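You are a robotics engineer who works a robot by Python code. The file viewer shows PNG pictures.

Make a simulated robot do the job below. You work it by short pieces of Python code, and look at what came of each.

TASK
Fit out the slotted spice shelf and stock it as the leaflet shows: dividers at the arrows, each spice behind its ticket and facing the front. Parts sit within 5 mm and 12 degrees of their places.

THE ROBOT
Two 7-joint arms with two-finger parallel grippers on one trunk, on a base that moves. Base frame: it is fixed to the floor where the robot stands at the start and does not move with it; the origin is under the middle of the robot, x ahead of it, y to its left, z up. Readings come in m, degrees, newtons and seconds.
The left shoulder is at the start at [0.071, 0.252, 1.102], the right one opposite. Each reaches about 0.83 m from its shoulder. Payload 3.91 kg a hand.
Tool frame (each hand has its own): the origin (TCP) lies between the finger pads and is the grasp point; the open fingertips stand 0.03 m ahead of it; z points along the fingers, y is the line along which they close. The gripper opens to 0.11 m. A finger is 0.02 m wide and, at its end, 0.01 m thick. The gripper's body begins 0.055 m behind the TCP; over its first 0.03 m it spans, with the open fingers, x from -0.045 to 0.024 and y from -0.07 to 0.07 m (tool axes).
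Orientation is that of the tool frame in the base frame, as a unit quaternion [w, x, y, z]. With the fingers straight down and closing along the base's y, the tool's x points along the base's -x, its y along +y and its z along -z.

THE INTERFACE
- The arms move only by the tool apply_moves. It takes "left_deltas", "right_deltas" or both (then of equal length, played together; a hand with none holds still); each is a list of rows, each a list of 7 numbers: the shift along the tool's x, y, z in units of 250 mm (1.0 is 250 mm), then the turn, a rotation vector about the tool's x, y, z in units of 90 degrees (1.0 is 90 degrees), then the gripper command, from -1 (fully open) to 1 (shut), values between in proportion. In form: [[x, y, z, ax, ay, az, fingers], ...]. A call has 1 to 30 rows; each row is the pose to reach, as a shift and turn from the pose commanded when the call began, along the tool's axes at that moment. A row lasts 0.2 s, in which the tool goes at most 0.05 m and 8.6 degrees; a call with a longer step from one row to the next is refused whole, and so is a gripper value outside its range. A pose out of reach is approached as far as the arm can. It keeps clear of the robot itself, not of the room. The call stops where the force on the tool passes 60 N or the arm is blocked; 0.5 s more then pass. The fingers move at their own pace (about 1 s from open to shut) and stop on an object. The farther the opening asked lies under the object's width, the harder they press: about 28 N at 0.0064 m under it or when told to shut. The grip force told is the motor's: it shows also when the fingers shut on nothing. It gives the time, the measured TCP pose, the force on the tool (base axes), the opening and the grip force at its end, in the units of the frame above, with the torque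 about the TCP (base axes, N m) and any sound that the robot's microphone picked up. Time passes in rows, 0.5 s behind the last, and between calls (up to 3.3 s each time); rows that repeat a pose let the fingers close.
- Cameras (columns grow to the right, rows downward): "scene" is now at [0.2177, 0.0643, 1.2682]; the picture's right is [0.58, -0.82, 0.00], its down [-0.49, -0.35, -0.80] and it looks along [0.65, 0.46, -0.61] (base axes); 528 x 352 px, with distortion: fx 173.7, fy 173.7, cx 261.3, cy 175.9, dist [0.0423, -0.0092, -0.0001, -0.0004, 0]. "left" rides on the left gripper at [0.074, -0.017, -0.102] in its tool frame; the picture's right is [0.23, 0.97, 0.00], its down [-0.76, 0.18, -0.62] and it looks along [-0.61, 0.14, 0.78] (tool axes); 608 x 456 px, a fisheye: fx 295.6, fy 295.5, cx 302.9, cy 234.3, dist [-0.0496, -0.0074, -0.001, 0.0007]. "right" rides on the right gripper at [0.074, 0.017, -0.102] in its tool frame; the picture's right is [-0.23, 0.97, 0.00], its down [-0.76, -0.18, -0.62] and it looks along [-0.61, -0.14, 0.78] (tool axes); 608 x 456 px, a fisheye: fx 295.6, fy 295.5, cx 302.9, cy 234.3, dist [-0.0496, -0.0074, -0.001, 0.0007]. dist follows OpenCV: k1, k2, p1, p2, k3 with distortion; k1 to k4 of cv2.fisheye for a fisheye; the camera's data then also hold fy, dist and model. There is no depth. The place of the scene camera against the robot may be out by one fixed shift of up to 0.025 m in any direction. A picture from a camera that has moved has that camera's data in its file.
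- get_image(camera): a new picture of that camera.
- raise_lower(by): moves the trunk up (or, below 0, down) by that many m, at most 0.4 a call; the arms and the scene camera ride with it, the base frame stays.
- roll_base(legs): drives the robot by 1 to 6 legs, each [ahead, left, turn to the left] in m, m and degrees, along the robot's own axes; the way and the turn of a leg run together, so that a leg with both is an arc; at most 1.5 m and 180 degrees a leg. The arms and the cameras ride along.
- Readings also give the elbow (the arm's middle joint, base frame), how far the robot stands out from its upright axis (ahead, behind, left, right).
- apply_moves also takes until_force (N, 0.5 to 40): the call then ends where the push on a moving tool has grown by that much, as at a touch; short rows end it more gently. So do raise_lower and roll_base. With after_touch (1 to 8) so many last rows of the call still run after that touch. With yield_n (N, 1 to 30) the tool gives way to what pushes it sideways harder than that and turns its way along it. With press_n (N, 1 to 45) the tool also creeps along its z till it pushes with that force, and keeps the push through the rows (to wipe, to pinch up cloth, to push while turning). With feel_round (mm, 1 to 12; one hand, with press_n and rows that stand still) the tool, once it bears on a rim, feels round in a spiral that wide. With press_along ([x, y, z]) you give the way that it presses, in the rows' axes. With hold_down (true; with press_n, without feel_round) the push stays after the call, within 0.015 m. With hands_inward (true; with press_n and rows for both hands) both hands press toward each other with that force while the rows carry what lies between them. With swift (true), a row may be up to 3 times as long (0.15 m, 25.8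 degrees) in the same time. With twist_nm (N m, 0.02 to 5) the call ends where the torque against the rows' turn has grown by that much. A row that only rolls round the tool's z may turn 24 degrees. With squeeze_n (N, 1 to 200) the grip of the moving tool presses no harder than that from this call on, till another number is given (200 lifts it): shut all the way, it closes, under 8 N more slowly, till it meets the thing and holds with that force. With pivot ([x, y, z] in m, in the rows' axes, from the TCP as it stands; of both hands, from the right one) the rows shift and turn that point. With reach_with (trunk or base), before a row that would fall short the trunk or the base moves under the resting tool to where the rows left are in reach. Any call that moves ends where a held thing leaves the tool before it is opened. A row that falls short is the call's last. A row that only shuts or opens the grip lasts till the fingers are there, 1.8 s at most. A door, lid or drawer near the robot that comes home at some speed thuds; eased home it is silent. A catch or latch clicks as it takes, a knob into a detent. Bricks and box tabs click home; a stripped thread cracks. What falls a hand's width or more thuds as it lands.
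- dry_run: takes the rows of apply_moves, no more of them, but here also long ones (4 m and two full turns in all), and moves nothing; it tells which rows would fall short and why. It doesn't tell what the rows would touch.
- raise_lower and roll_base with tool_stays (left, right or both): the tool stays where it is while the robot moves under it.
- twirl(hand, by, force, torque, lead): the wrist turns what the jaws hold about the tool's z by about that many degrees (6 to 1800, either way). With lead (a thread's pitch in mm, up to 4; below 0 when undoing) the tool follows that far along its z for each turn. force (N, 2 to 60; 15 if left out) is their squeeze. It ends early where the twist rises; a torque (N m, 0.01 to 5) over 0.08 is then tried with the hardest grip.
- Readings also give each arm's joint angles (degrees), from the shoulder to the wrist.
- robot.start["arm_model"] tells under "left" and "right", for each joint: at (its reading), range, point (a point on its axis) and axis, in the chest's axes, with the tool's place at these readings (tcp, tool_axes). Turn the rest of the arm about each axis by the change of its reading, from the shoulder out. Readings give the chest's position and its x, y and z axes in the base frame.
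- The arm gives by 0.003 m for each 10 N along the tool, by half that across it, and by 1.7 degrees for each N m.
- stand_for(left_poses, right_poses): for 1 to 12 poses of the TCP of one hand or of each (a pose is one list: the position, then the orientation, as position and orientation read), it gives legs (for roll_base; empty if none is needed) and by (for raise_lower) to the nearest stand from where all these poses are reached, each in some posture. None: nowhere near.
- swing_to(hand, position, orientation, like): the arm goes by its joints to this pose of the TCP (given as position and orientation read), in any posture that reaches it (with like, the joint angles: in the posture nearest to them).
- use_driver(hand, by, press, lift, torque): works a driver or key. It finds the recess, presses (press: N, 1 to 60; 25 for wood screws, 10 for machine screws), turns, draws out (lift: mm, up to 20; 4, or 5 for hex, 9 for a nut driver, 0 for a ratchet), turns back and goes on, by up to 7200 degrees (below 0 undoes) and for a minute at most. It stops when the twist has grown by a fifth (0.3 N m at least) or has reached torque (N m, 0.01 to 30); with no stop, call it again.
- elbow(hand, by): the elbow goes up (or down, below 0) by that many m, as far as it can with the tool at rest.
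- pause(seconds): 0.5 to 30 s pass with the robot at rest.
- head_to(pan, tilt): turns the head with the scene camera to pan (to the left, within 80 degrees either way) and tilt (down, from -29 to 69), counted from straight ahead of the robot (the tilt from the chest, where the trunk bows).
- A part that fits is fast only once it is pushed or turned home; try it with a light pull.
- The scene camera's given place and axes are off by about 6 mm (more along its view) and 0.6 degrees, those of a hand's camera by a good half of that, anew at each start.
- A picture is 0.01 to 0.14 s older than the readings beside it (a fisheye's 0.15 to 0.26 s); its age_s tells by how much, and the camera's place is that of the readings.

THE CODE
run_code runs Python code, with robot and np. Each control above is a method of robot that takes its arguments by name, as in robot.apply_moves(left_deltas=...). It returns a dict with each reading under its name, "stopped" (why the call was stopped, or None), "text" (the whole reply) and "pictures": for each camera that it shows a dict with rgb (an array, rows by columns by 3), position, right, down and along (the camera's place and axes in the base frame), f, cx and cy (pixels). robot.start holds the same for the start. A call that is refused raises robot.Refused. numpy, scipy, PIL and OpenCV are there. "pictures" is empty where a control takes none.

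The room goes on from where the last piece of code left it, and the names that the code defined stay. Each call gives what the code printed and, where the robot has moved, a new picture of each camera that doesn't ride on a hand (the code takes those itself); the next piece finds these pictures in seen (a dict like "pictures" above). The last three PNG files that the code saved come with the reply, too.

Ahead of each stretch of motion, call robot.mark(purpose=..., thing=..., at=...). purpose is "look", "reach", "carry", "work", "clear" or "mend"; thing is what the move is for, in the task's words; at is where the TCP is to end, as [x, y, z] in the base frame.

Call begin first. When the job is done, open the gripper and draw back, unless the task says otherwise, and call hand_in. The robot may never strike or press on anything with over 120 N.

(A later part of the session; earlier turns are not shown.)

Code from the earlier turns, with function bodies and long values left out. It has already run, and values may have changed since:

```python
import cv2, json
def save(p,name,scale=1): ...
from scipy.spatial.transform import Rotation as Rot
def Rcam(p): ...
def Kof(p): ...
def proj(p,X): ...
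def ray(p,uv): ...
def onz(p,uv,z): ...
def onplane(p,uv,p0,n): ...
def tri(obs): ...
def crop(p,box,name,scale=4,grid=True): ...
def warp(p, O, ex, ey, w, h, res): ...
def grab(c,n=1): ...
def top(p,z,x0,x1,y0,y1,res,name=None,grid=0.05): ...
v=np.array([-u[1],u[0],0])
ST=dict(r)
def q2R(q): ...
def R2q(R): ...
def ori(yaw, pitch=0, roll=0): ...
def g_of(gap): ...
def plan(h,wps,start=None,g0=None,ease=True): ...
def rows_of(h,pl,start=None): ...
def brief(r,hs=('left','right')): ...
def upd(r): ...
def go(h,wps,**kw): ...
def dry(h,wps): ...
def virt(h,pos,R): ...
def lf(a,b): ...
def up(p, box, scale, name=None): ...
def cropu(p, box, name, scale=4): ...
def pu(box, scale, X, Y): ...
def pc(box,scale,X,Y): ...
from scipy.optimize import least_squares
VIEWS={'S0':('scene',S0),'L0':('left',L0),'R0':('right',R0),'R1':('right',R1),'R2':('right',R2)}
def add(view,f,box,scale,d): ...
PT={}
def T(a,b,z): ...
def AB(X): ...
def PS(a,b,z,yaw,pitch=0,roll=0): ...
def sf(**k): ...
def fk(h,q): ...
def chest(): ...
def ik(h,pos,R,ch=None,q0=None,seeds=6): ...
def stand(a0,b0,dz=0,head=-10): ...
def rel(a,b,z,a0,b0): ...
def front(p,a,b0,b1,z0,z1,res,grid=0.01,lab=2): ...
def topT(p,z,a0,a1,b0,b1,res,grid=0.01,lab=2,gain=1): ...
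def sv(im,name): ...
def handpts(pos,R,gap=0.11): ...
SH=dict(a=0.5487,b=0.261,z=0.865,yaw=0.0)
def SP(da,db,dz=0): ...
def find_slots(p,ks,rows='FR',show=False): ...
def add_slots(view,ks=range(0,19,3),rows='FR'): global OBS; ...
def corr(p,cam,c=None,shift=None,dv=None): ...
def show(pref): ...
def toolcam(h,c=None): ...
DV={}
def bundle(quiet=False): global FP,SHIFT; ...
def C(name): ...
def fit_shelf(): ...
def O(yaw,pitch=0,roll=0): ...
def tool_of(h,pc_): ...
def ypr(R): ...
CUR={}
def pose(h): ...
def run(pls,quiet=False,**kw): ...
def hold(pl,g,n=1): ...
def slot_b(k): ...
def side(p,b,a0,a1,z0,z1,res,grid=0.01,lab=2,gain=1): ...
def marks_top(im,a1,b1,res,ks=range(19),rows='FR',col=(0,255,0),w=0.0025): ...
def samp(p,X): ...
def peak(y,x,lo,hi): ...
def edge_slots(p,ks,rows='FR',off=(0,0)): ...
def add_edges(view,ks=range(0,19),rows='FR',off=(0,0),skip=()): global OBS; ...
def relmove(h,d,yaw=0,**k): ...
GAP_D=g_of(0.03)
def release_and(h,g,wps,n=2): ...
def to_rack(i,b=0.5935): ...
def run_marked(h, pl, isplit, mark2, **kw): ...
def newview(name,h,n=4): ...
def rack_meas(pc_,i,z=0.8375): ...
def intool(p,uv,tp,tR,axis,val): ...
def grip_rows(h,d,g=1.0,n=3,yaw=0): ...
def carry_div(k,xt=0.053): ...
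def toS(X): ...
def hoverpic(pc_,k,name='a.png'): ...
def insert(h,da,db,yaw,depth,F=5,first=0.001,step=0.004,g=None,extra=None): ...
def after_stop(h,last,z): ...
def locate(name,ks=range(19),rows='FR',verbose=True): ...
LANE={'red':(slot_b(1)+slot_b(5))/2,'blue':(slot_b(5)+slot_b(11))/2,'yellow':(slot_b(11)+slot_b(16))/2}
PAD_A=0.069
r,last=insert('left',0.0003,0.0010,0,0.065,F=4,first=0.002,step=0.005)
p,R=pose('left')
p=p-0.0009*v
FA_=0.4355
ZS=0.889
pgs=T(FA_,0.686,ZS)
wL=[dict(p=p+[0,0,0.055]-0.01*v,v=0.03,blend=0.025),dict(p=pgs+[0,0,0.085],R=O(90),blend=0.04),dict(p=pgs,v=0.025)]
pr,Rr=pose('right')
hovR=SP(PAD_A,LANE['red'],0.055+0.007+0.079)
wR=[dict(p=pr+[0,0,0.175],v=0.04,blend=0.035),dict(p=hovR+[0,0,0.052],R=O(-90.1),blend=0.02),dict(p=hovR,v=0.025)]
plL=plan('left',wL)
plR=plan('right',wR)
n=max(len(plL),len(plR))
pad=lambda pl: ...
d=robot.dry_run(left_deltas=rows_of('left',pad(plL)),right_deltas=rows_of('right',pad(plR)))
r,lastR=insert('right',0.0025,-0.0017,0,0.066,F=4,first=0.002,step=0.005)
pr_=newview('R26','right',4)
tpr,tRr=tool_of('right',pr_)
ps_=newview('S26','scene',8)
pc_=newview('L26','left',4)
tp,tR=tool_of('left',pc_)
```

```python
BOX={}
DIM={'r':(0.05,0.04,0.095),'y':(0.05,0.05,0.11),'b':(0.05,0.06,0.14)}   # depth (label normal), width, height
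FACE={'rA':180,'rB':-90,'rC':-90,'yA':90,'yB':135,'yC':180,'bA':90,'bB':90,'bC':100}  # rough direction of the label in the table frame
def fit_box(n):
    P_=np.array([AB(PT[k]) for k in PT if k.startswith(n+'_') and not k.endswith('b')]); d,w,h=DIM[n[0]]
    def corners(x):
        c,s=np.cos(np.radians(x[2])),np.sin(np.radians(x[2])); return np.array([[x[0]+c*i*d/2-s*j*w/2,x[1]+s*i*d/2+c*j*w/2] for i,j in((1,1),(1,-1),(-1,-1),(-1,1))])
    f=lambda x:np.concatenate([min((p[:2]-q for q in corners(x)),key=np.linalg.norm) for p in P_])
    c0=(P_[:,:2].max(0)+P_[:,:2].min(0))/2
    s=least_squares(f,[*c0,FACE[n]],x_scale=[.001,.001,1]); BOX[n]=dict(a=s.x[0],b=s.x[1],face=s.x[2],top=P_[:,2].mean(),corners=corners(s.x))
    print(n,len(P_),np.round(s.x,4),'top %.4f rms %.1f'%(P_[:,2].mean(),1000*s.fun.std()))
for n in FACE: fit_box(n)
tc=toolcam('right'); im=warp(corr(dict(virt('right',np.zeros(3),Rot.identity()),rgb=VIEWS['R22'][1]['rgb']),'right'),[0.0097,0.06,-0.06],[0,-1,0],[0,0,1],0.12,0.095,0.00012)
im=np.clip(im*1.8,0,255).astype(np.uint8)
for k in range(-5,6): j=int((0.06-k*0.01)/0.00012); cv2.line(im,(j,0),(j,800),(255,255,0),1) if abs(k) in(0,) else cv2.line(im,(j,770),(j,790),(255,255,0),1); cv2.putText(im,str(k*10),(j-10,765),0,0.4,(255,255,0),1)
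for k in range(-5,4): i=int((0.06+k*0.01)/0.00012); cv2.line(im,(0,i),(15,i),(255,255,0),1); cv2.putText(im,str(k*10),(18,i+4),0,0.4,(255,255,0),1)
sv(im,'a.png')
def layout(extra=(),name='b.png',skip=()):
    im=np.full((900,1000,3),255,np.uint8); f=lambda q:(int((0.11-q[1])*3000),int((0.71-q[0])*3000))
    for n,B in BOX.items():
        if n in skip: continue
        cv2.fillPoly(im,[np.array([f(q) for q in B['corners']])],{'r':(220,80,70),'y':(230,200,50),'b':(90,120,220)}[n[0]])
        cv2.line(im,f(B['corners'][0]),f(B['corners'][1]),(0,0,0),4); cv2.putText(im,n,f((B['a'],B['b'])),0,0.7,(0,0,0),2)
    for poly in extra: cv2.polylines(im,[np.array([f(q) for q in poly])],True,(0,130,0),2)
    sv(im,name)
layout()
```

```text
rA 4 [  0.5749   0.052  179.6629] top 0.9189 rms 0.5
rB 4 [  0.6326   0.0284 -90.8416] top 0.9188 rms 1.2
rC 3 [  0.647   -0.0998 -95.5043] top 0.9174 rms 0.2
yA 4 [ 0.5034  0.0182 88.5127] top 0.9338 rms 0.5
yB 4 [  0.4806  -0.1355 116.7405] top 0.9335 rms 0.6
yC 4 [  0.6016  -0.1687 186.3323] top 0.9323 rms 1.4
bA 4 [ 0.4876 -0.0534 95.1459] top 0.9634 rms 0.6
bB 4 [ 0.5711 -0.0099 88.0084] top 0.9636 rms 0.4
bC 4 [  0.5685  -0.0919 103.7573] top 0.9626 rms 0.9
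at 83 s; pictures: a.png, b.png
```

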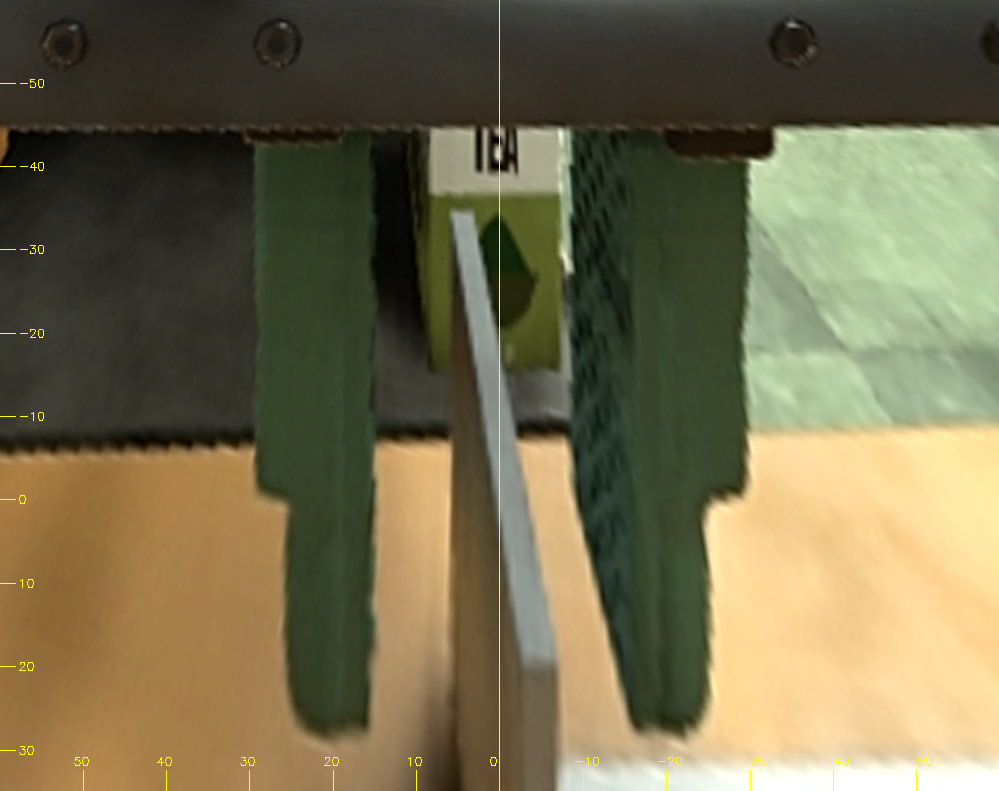

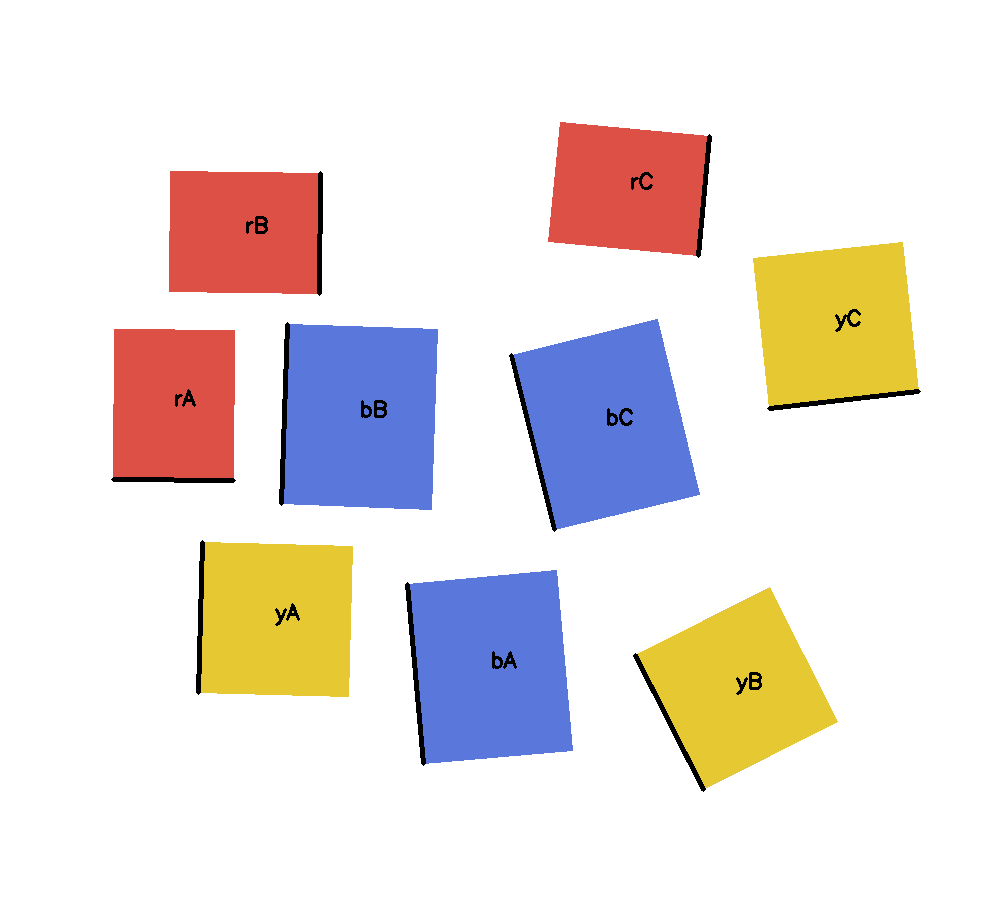

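```python
after_stop('right',lastR,0.9485); CUR['left']=(tp,tR)
pr,Rr=pose('right')
robot.mark(purpose='clear',thing='slide for the star anise lane',at=(pr+[0,0,0.06]).tolist())
r=run({'right':[(pr,Rr,GAP_D)]*3,'left':grip_rows('left',(-0.0013,0.0012,0))})
GROOVE=-0.0935
def carry_stop(lane,db=0.0,h=0.064):
    p,R=pose('left'); hov=SP(GROOVE,LANE[lane]+db,0.055+0.005+h)
    return [dict(p=p+[0,0,0.125],v=0.035,blend=0.035),dict(p=hov+[0,0,0.022],R=O(89.9),blend=0.018),dict(p=hov,v=0.02)]
B_=BOX['rB']; preR=T(B_['a'],B_['b'],1.02)
wR=[dict(p=pr+[0,0,0.075],v=0.035,blend=0.03),dict(p=preR,R=O(B_['face']+90),g=g_of(0.066))]
plL=plan('left',carry_stop('yellow')); plR=plan('right',wR); print(len(plL),len(plR))
n=max(len(plL),len(plR)); pad=lambda pl:pl+[pl[-1]]*(n-len(pl))
d=robot.dry_run(left_deltas=rows_of('left',pad(plL)),right_deltas=rows_of('right',pad(plR))); print(d['text'])
if 'every' in d['text'] and 0.001<r['left_finger_gap']<0.004:
    robot.mark(purpose='carry',thing='front stop for the ginger lane',at=SP(GROOVE,LANE['yellow'],0.054).tolist())
    r=run({'left':plL,'right':plR})
    pc_=newview('L27','left',6); tp,tR=tool_of('left',pc_); print('L in shelf frame (unrefined)',toS(tp)*1000,ypr(tR),AB(pc_['position']))
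    up(VIEWS['L27'][1],(100,130,560,456),3,'b.png')
    newview('R27','right',6); up(VIEWS['R27'][1],(0,130,608,456),2.4,'c.png')
```

```text
t=84.1 stopped=None {}
  right abz [0.6116 0.3319 0.9488] ypr [-90.07   0.09   0.07] | aim [0.6148 0.33   0.9485] F [ 0.1 -0.2 -0.3] T [ 0.01  0.   -0.02] gap 0.0304 grip 0.0 J [126  -5 -93  75 -83  89 -10]
  left abz [0.4364 0.6871 0.8908] ypr [89.86 -0.09 -0.07] | aim [0.4355 0.6865 0.8912] F [0.6 0.1 0.3] T [-0.02  0.03 -0.03] gap 0.0017 grip 28.3 J [ 138  104 -111  132  -95   91  -61]
16 14
every row is in reach
t=87.9 stopped=None {}
  left abz [0.4493 0.2031 0.9924] ypr [89.86 -0.09 -0.07] | aim [0.4496 0.2059 0.9944] F [0.9 0.2 0.6] T [-0.01  0.05  0.  ] gap 0.0017 grip 27.8 J [141   9 -94 118 -71  80  17]
  right abz [0.6308 0.0269 1.0204] ypr [-0.78  0.22 -0.14] | aim [0.6326 0.0284 1.02  ] F [-0.5  0.  -0.1] T [0.01 0.01 0.  ] gap 0.0661 grip 0.0 J [ 127   41  -81  102  -82  102 -117]
L in shelf frame (unrefined) [-90.9279 -54.2499 121.4037] [89.87 -0.19  0.18] [0.4689 0.1311 1.092 ]
at 88 s; pictures: scene, b.png, c.png
```

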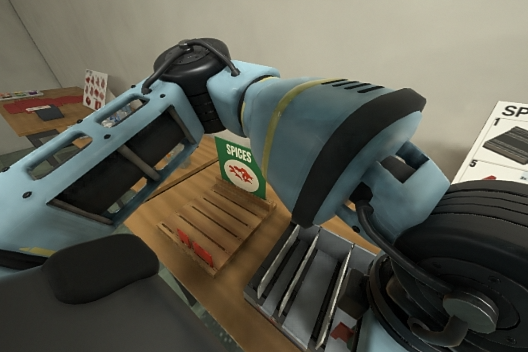

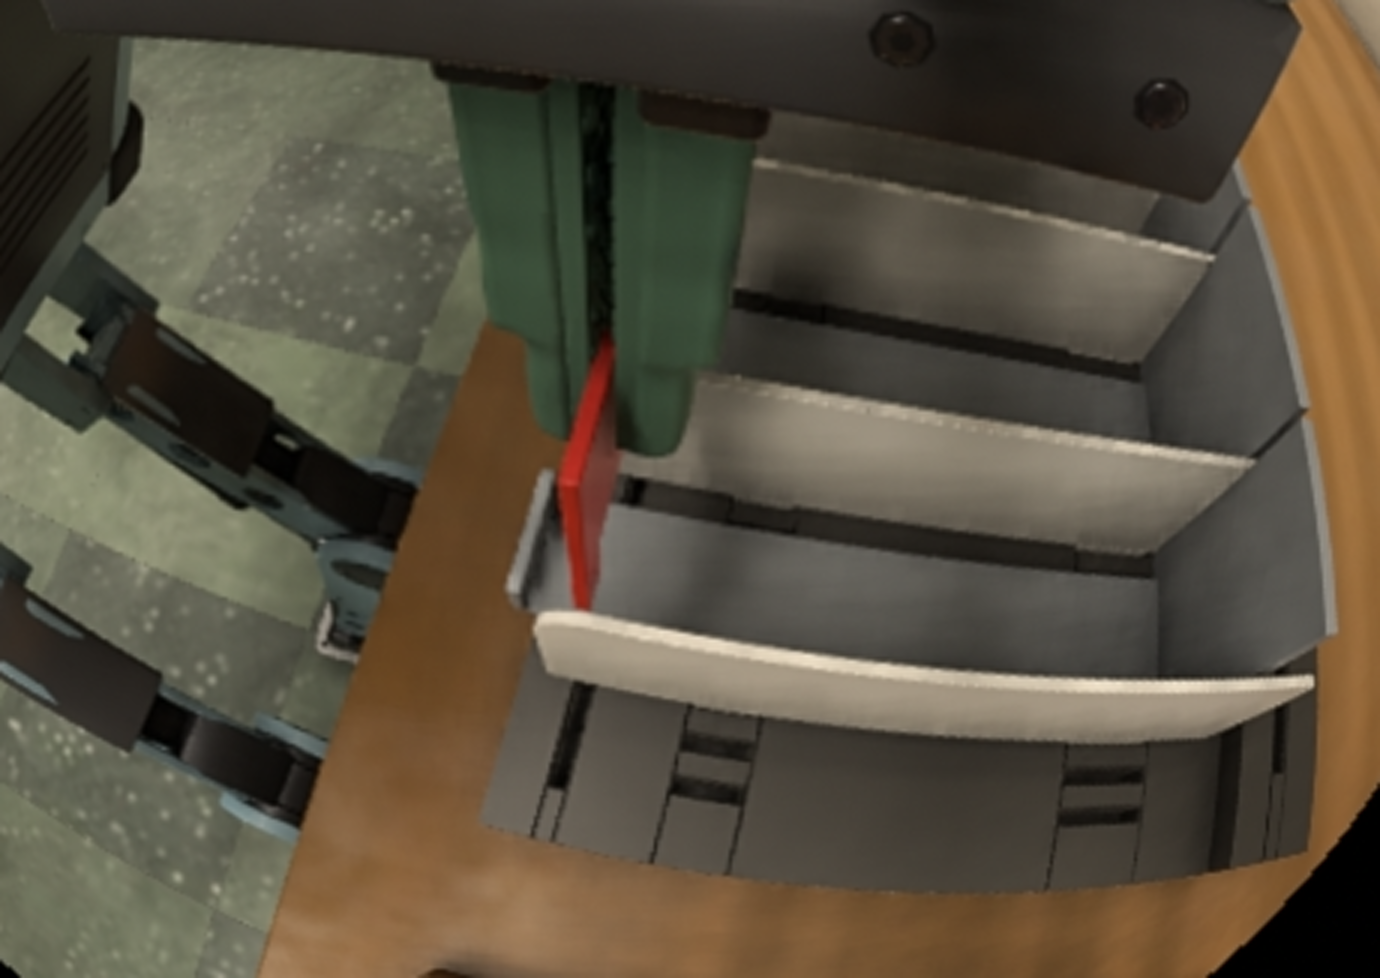

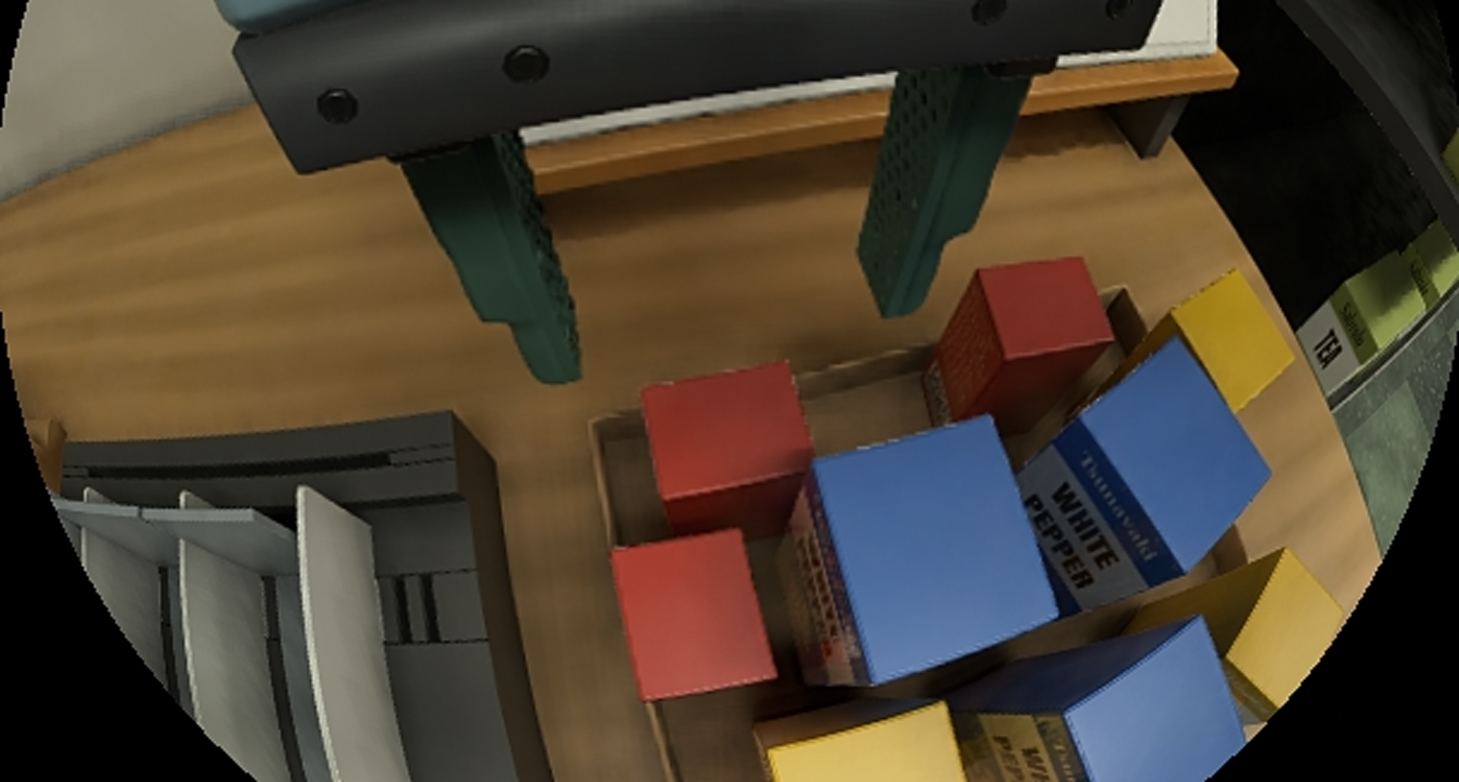

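```python
pc_=locate('L27',[17,18]); tp,tR=tool_of('left',pc_); print('L in shelf frame',toS(tp)*1000,ypr(tR),toS(pc_['position'])*1000)
sv(np.hstack([marks_top(topT(pc_,SH['z'],0.42,0.51,0.125,0.275,0.0002,gain=1.6),0.51,0.275,0.0002,w=0.0027),topT(pc_,SH['z']+0.055,0.42,0.51,0.125,0.275,0.0002,gain=1.2)]),'a.png')
B17=(285,100,345,225); cropu(VIEWS['L27'][1],B17,'b.png',9)
ps_=newview('S27','scene',8); sv(front(ps_,AB(tp)[0]-0.0015,0.15,0.27,0.90,1.0,0.00015),'c.png')
```

```text
L27 ['F17', 'F18', 'R17', 'R18'] rms 0.08 dv [ 0.7 -0.8 -0.3] [0.24 0.   0.02]
L in shelf frame [-91.3164 -55.5801 120.7764] [89.86  0.04  0.14] [ -74.5239 -129.7849  221.2572]
at 88 s; pictures: a.png, b.png, c.png
```

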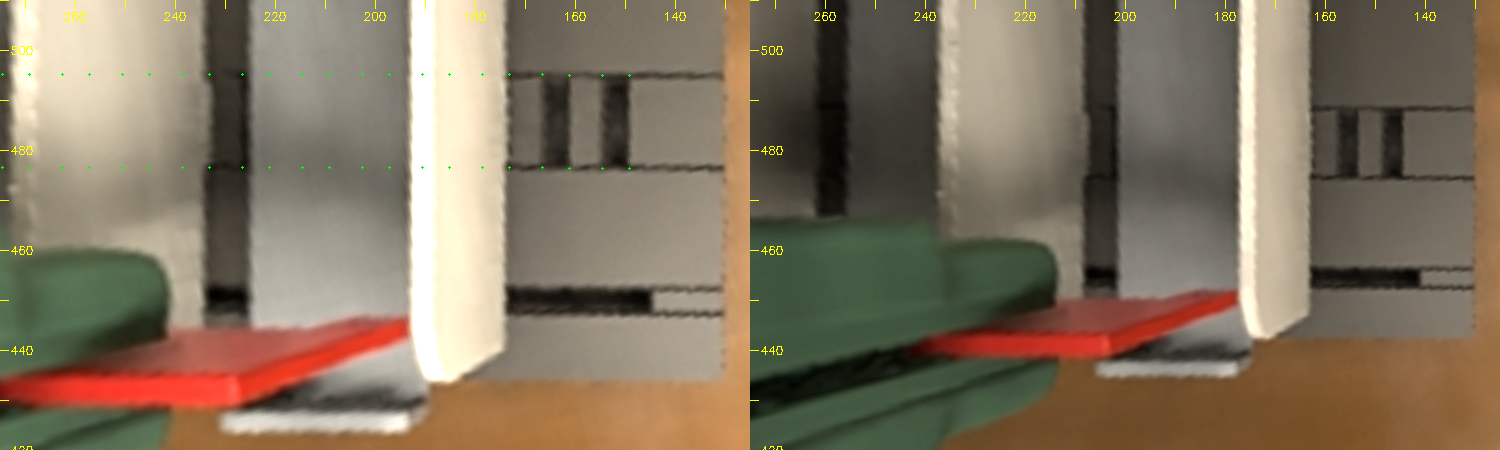

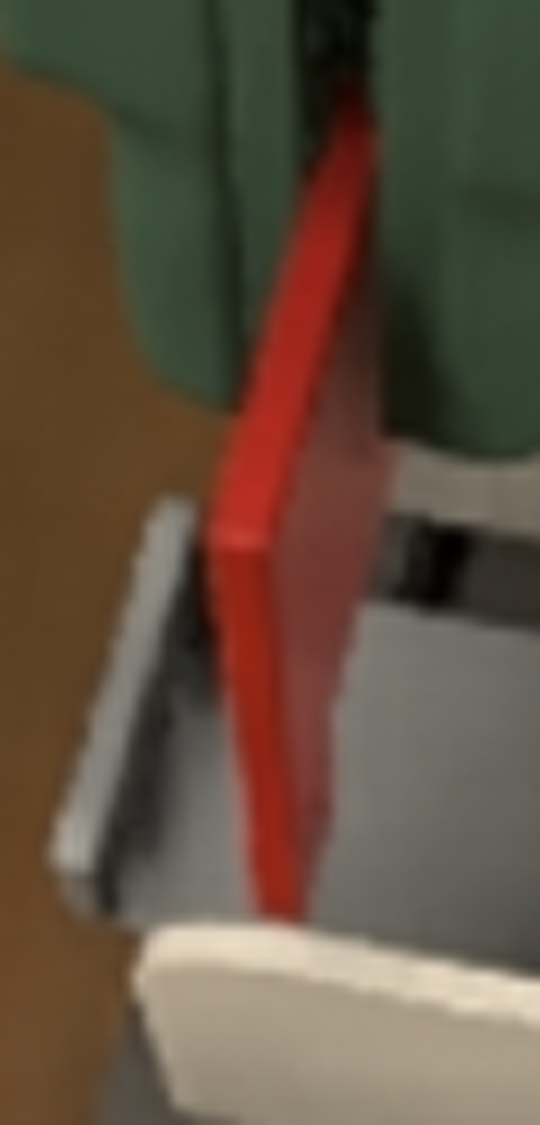

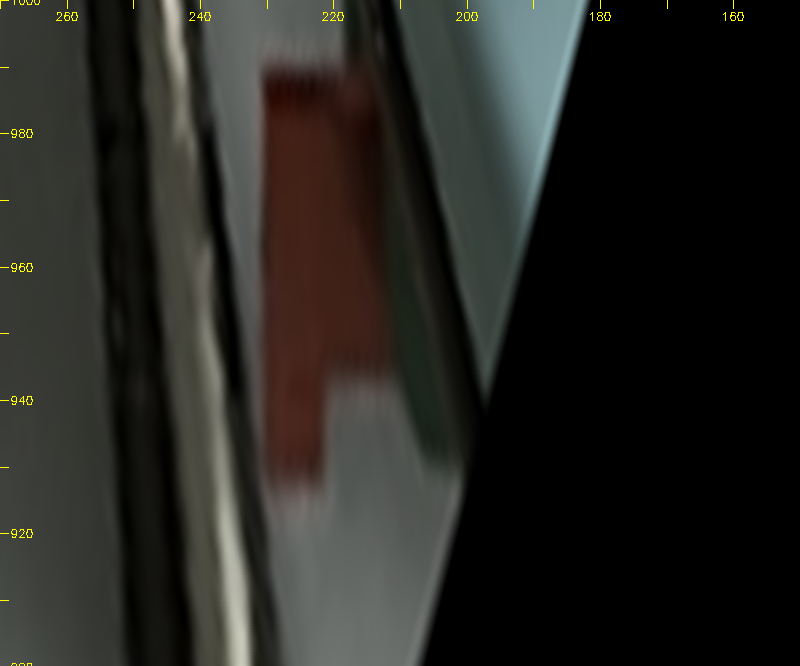

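```python
r,last=insert('left',-0.0008,0.0027,0,0.051,F=3,first=0.0,step=0.005)
def stop_pics(tag,lane,ks):
    newview('L'+tag,'left',6)
    try: pc_=locate('L'+tag,ks)
    except Exception as e: DV['L'+tag]=np.array([0.001,-0.001,0,0.004,0,0]); pc_=C('L'+tag); print('not located')
    tp,tR=tool_of('left',pc_); print('L in shelf frame',toS(tp)*1000,ypr(tR),'cam',AB(pc_['position']))
    b0=AB(SP(0,LANE[lane]))[1]
    sv(topT(pc_,SH['z'],0.42,0.50,b0-0.08,b0+0.07,0.000125,gain=1.6,lab=1),'a.png')
    ps_=newview('S'+tag,'scene',8); sv(front(ps_,AB(tp)[0]-0.0025,b0-0.05,b0+0.05,0.85,0.95,0.00015,lab=1),'c.png')
    return pc_
pc_=stop_pics('28','yellow',[17,18])
```

```text
t=90.7 stopped=None {}
  left abz [0.4487 0.2092 0.941 ] ypr [89.86 -0.07  0.09] | aim [0.4488 0.2086 0.9434] F [-0.4 -0.7 -0.8] T [ 0.   -0.01  0.01] gap 0.0017 grip 28.2 J [136   9 -99 120 -78  76  19]
went down by reading 0.0534
L28 ['F18', 'R17'] rms 0.06 dv [ 1.1 -1.1  0.1] [ 0.24  0.03 -0.01]
L in shelf frame [-92.4303 -51.4272  70.755 ] [89.9  -0.01  0.17] cam [0.4674 0.1342 1.0415]
at 91 s; pictures: scene, a.png, c.png
```

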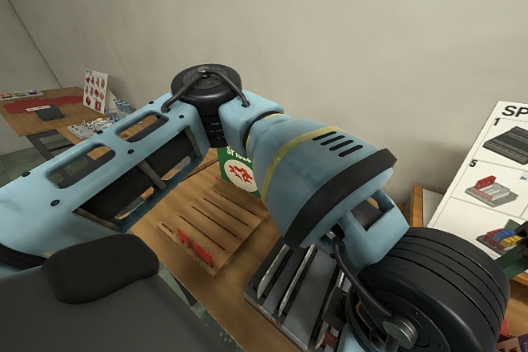

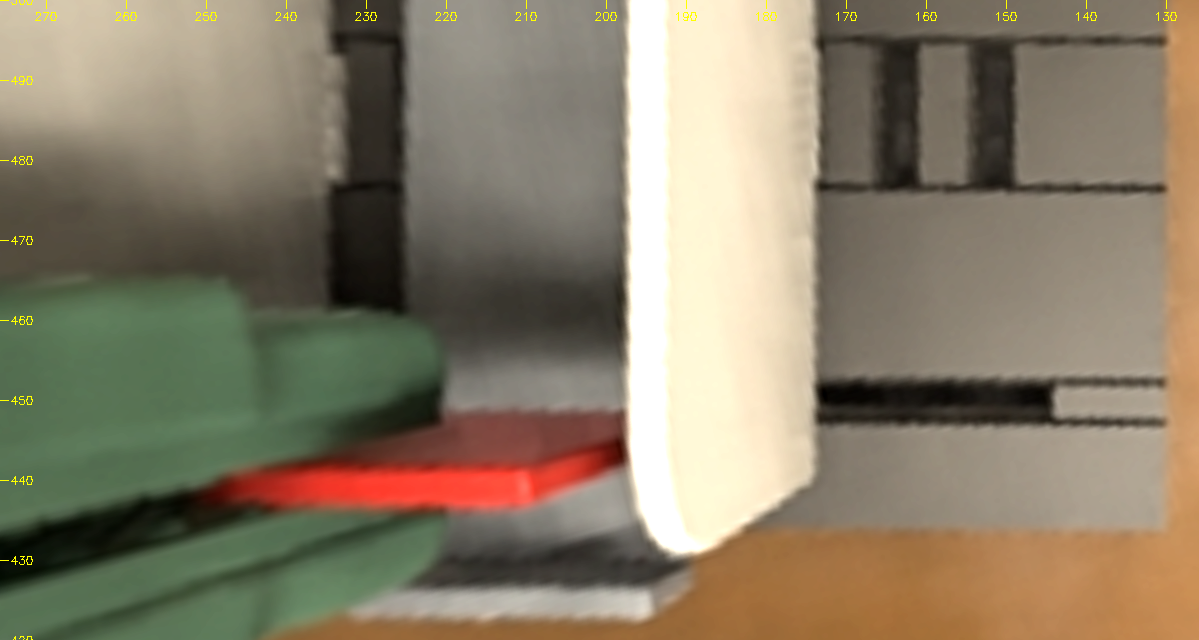

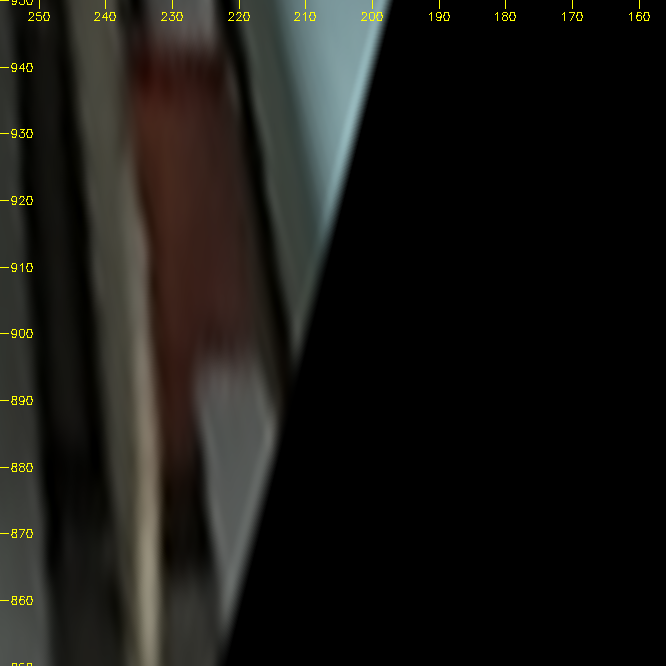

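```python
r,last=insert('left',0.0,-0.0015,0,0.0205,F=4,first=0.001,step=0.004)
pc_=stop_pics('29','yellow',[17,18])
```

```text
t=92.3 stopped=None {}
  left abz [0.4494 0.2074 0.9223] ypr [89.86 -0.07  0.09] | aim [0.4488 0.2071 0.9229] F [-0.2 -0.4 -0.8] T [-0.01 -0.01  0.01] gap 0.0017 grip 28.0 J [ 134    8 -102  120  -81   74   20]
went down by reading 0.0211
L29 ['F18'] rms 0.0 dv [ 0.2 -0.1 -0. ] [0.23 0.   0.  ]
L in shelf frame [-92.3416 -52.3113  51.5398] [89.98  0.06  0.17] cam [0.4676 0.1335 1.0224]
at 92 s; pictures: scene, a.png, c.png
```

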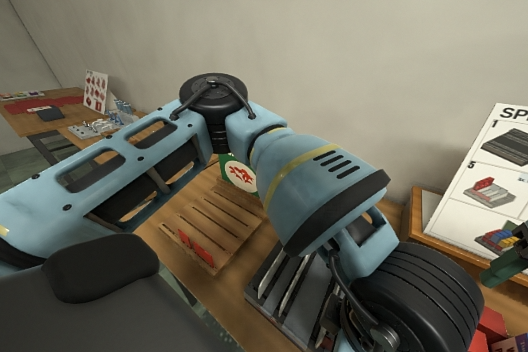

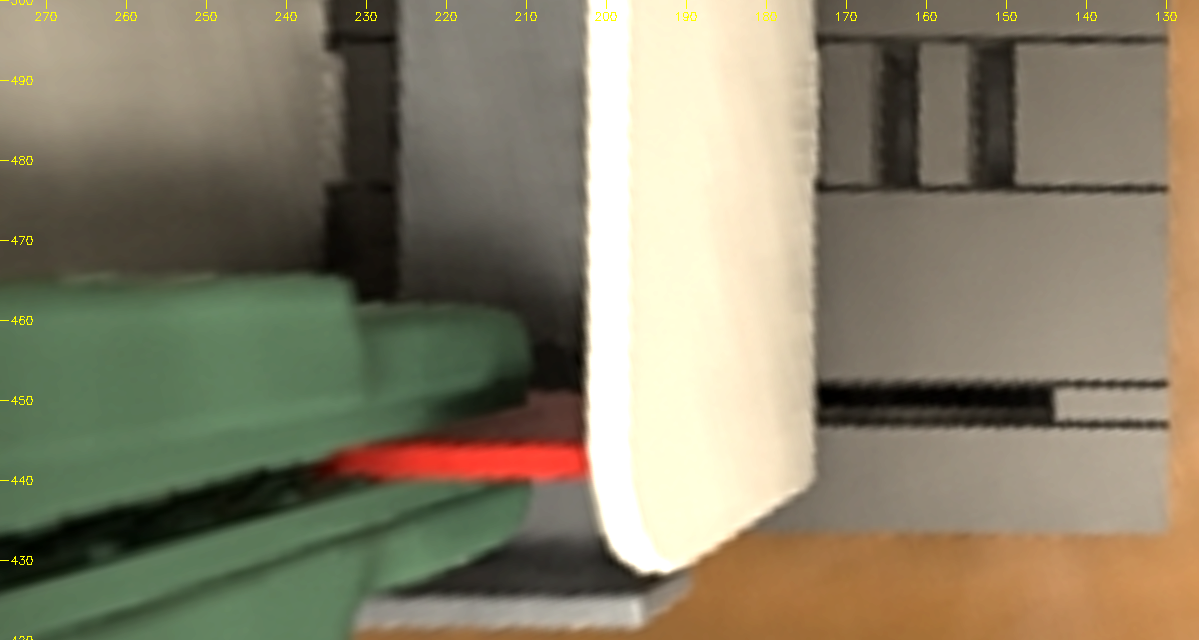

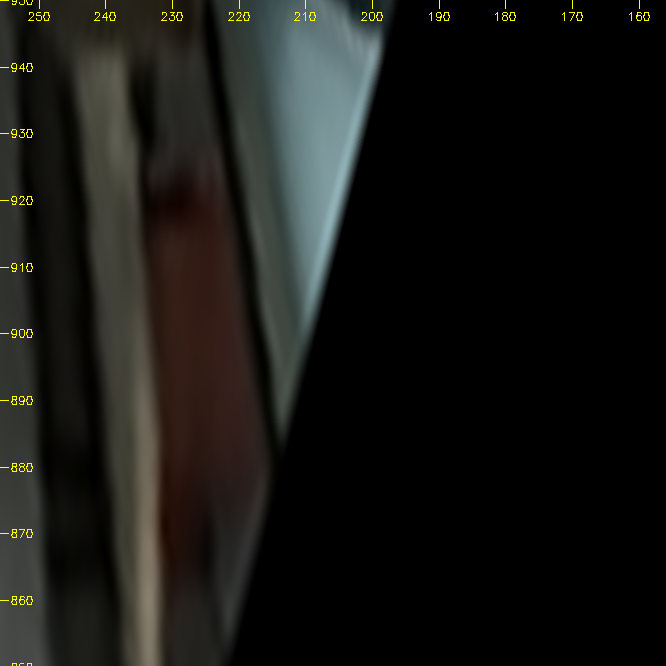

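```python
r,last=insert('left',0.0,0.0,0,0.006,F=3,first=0.002,step=0.002)
pc_=stop_pics('30','yellow',[17,18])
```

```text
t=93.4 stopped=stopped in row 3 (left hand): the force on the tool changed by as much as was asked; the commanded pose now lies on the row's line, as far along as the tool got {'stopped in row 3 (left hand)': "the force on the tool changed by as much as was asked; the commanded pose now lies on the row's line, as far along as the tool got"}
  left abz [0.4496 0.2063 0.9219] ypr [89.86 -0.09 -0.07] | aim [0.4488 0.2071 0.9169] F [ 0.3 -1.8  0.9] T [-0.   -0.03  0.01] gap 0.0017 grip 27.9 J [ 134    8 -102  120  -82   74   20]
went down by reading 0.001
L30 ['F18'] rms 0.0 dv [-0.  -0.4 -0.2] [ 0.23 -0.    0.  ]
L in shelf frame [-92.3101 -52.9341  49.999 ] [89.88  0.15  0.09] cam [0.4674 0.133  1.021 ]
at 93 s; pictures: scene, a.png, c.png
```

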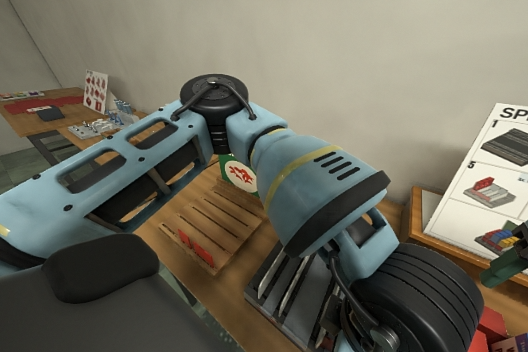

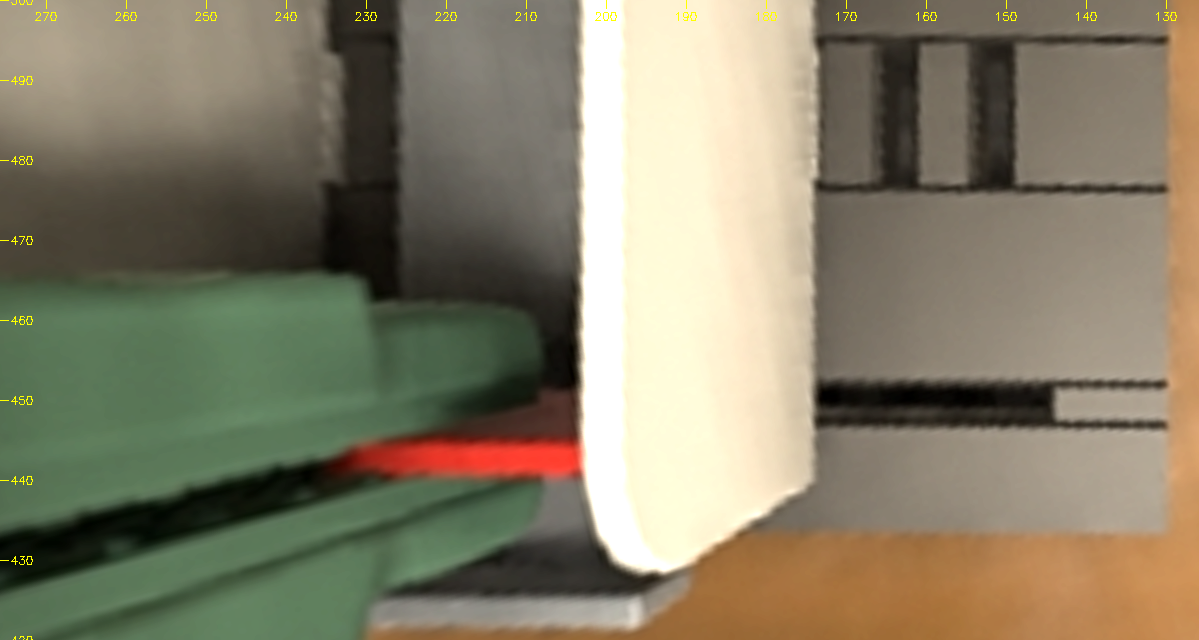

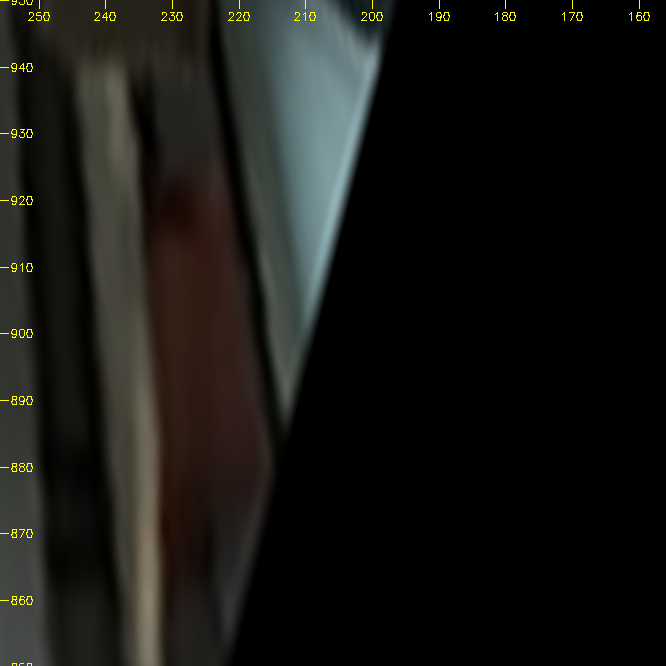

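```python
after_stop('left',last,0.9215)
GAP_S=g_of(0.026)
def to_stop(b):
    p,R=pose('left'); pg=T(FA_+0.0005,b,0.8905)
    return [dict(p=p+[0,0,0.06],v=0.03,blend=0.025),dict(p=pg+[0,0,0.08],R=O(90),blend=0.035),dict(p=pg,v=0.025)]
robot.mark(purpose='clear',thing='front stop for the ginger lane',at=(pose('left')[0]+[0,0,0.06]).tolist())
pl=release_and('left',GAP_S,to_stop(0.5267))
r=run_marked('left',pl,2,dict(purpose='reach',thing='front stop for the white pepper lane',at=T(FA_,0.5267,0.8905).tolist()))
pc_=newview('L31','left',4); tp,tR=tool_of('left',pc_); print('L',AB(tp),ypr(tR),AB(pc_['position']))
sv(topT(pc_,0.8375,0.40,0.50,0.44,0.62,0.00015,gain=1.4),'a.png')
ps_=newview('S31','scene',8); sv(topT(ps_,SH['z']+0.047,0.40,0.66,0.14,0.40,0.0003,gain=1.3),'c.png')
```

```text
t=96.2 stopped=None {}
  left abz [0.4433 0.422  0.9745] ypr [89.77 -0.15  0.18] | aim [0.436  0.5267 0.8905] F [-0.4 -0.2  0.6] T [-0.04 -0.07 -0.02] gap 0.0259 grip 0.1 J [ 141   53 -100  144  -76   84   -1]
L [0.445  0.4227 0.9745] [89.81 -0.23  0.18] [0.4617 0.348  1.0747]
at 96 s; pictures: scene, a.png, c.png
```

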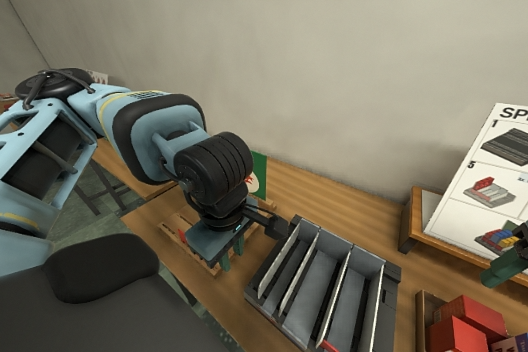

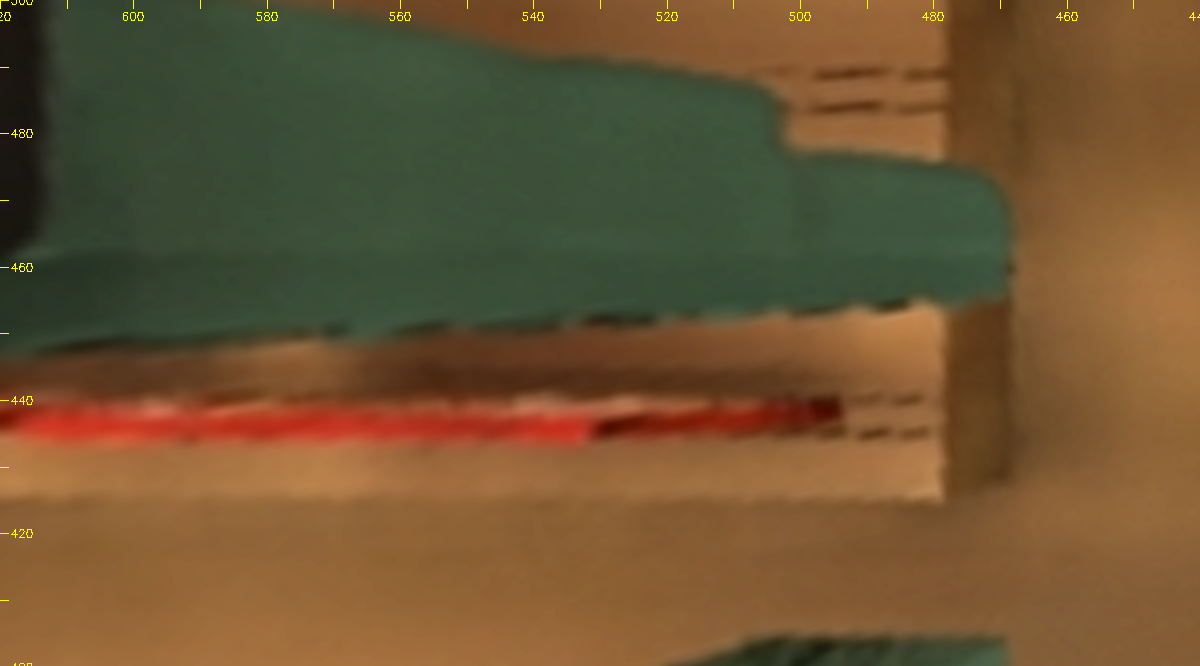

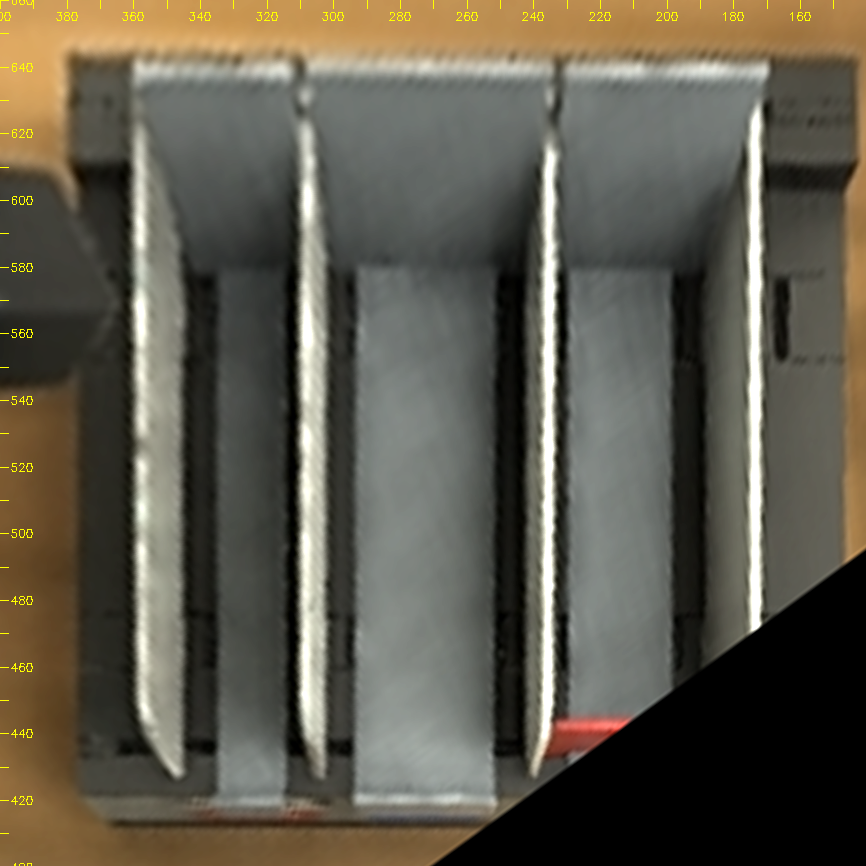

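```python
print(r['text'][-600:])
robot.mark(purpose='reach',thing='front stop for the white pepper lane',at=T(FA_,0.5267,0.8905).tolist())
r=upd(robot.roll_base(legs=[[-0.05,0,0]],tool_stays='both')); brief(r); CUR['left']=None; CUR['right']=None
print(AB(ST['left_position']),AB(ST['right_position']),AB(np.array([*r['robot x, y, heading'][:2],0])))
pg=T(FA_+0.0005,0.5267,0.8905)
wL=[dict(p=pg+[0,0,0.075],R=O(90),blend=0.035),dict(p=pg,v=0.025)]
d=dry('left',wL)
```

```text
, 0.094, 0.996, -0.001]
right_ft_force: [0.1, 0.6, 0.6]
right_ft_torque: [0.0, 0.02, 0.0]
right_finger_gap: 0.0661
right_grasp_force: 0.1
right_joint angles: [126.0, 41.5, -81.7, 102.5, -81.8, 101.6, -117.1]
right_elbow: [0.4196, -0.2996, 1.1477]
left joints allow a turn about the tool's z of: [170.0, -180.0]
trunk travel left (down, up): [-0.374, 0.14]
robot x, y, heading: [0.1694, 0.2052, -10.1]
stands out: [0.552, 0.3, 0.567, 0.521]
chest position: [0.219, 0.1915, 1.1188]
chest axes: [[0.8603, -0.154, -0.4859], [0.1764, 0.9843, 0.0004], [0.4783, -0.0861, 0.874]]
head pan, tilt: [35.3, 37.2]
t=98.1 stopped=None
 left p=[0.5119, 0.3392, 0.9733] q=[0.001, -0.642, 0.767, 0.001] F=[-0.1, -0.2, 1.0] T=[0.01, 0.0, 0.0] gap=0.0259 grip=0.0 J=[138.4, 51.2, -99.8, 134.5, -77.6, 85.7, -8.2] elb=[0.4934, 0.6453, 1.1816]
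 right p=[0.6274, -0.0829, 1.0215] q=[-0.002, 0.094, 0.996, -0.001] F=[-1.0, 0.5, -0.3] T=[0.0, -0.04, -0.03] gap=0.0661 grip=0.0 J=[125.6, 36.3, -82.2, 89.8, -84.5, 101.9, -125.0] elb=[0.3912, -0.2687, 1.1472] 
 chest [0.1727, 0.2015, 1.1189] base [0.1202, 0.2138, -10.1] 
[0.4452 0.4229 0.9733] [0.6323 0.0273 1.0215] [0.0812 0.2314 0.    ]
6 rows: every row is in reach
at 98 s; pictures: scene
```

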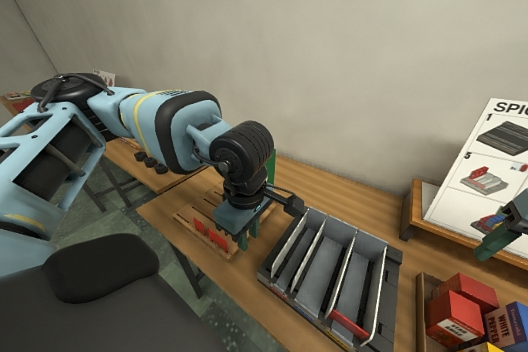

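```python
_run=run
def run(pls,quiet=False,**kw):
    r=_run(pls,quiet,**kw)
    for h,pl in pls.items():
        if not r['stopped'] and np.linalg.norm(np.array(r[h+'_position'])-pl[-1][0])>0.009:
            CUR[h]=None; r['stopped']='short'; print('!!! %s hand is off its aim'%h)
    return r
r=go('left',wL)
pc_=newview('L32','left',4); tp,tR=tool_of('left',pc_); print('L',AB(tp),ypr(tR),AB(pc_['position']))
sv(topT(pc_,0.8375,0.40,0.50,0.44,0.62,0.00015,gain=1.4),'a.png')
```

```text
t=99.7 stopped=None {}
  left abz [0.4346 0.5247 0.8926] ypr [89.86 -0.23  0.1 ] | aim [0.436  0.5267 0.8905] F [-0.5 -0.7  0.2] T [ 0.04  0.01 -0.02] gap 0.0259 grip 0.0 J [ 129   72 -107  138  -94   83  -25]
L [0.4362 0.5257 0.8923] [89.93 -0.12  0.24] [0.4532 0.4512 0.9926]
at 100 s; pictures: scene, a.png
```

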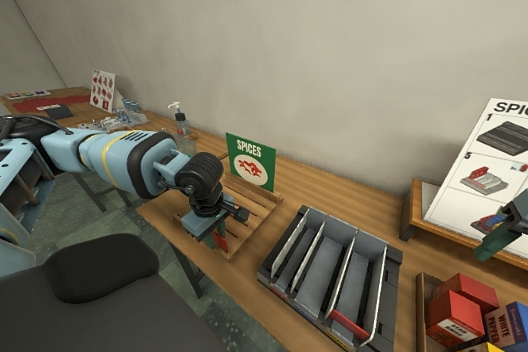

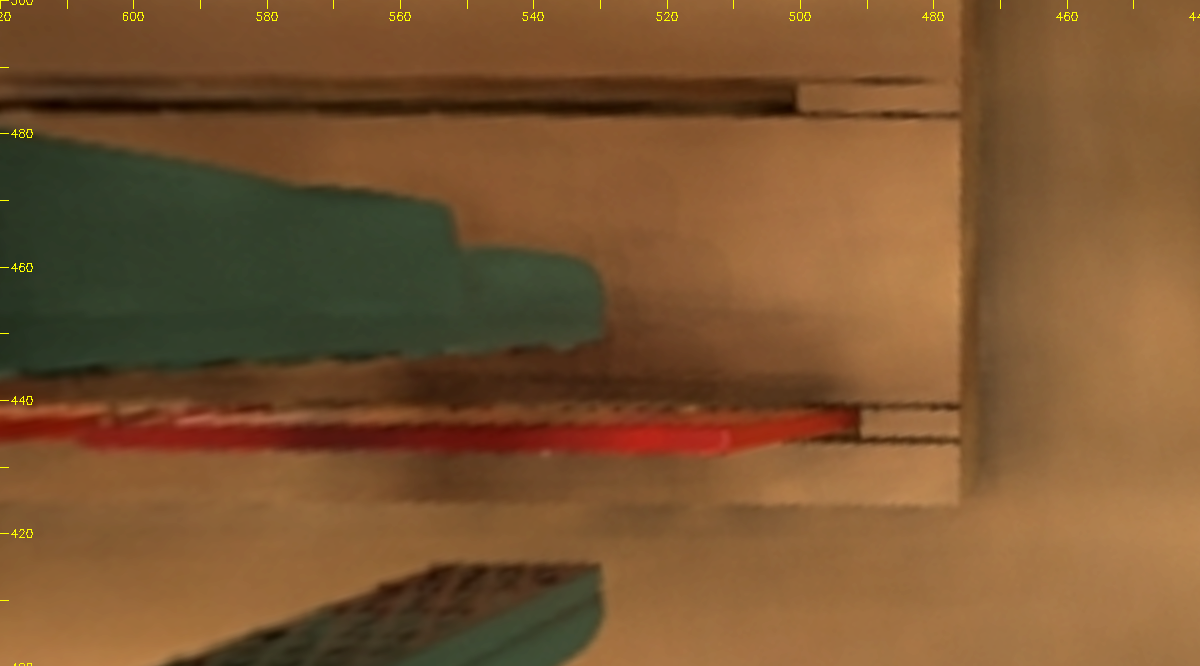

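```python
r=run({'left':grip_rows('left',(0.0009,0.0007,0))})
wL=carry_stop('blue',0.0008,0.067); d=dry('left',wL)
if 'every' in d['text'] and 0.001<r['left_finger_gap']<0.004:
    robot.mark(purpose='carry',thing='front stop for the white pepper lane',at=SP(GROOVE,LANE['blue'],0.051).tolist())
    r=go('left',wL)
def stop_hover(tag,lane):
    pc_=newview('L'+tag,'left',6); DV['L'+tag]=np.array([0,0,0,0.004,0,0]); pc_=C('L'+tag)
    tp,tR=tool_of('left',pc_); print('L (picture frame)',AB(tp),ypr(tR),'cam',AB(pc_['position']))
    b0=AB(SP(0,LANE[lane]))[1]
    sv(np.vstack([topT(pc_,SH['z']+dz,0.42,0.50,b0-0.09,b0+0.07,0.00014,gain=g,lab=1) for dz,g in((0,1.8),(0.055,1.1))]),'a.png')
    ps_=newview('S'+tag,'scene',8); sv(front(ps_,AB(tp)[0]-0.0025,b0-0.06,b0+0.06,0.85,1.0,0.00015,lab=1),'c.png')
stop_hover('33','blue')
```

```text
t=100.3 stopped=None {}
  left abz [0.4358 0.5264 0.8916] ypr [89.86 -0.23  0.1 ] | aim [0.4369 0.5274 0.8905] F [ 1.1 -0.1  0.2] T [ 0.   -0.01  0.  ] gap 0.0018 grip 27.8 J [ 129   72 -107  138  -94   83  -25]
11 rows: every row is in reach
t=102.9 stopped=None {}
  left abz [0.449  0.2727 0.9955] ypr [89.86 -0.23  0.1 ] | aim [0.4497 0.2727 0.9974] F [0.  0.9 0. ] T [-0.   -0.03 -0.03] gap 0.0018 grip 28.2 J [141  22 -96 120 -72  82   6]
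L (picture frame) [0.4507 0.2723 0.9967] [89.98  0.2   0.04] cam [0.4674 0.1984 1.0974]
at 103 s; pictures: scene, a.png, c.png
```

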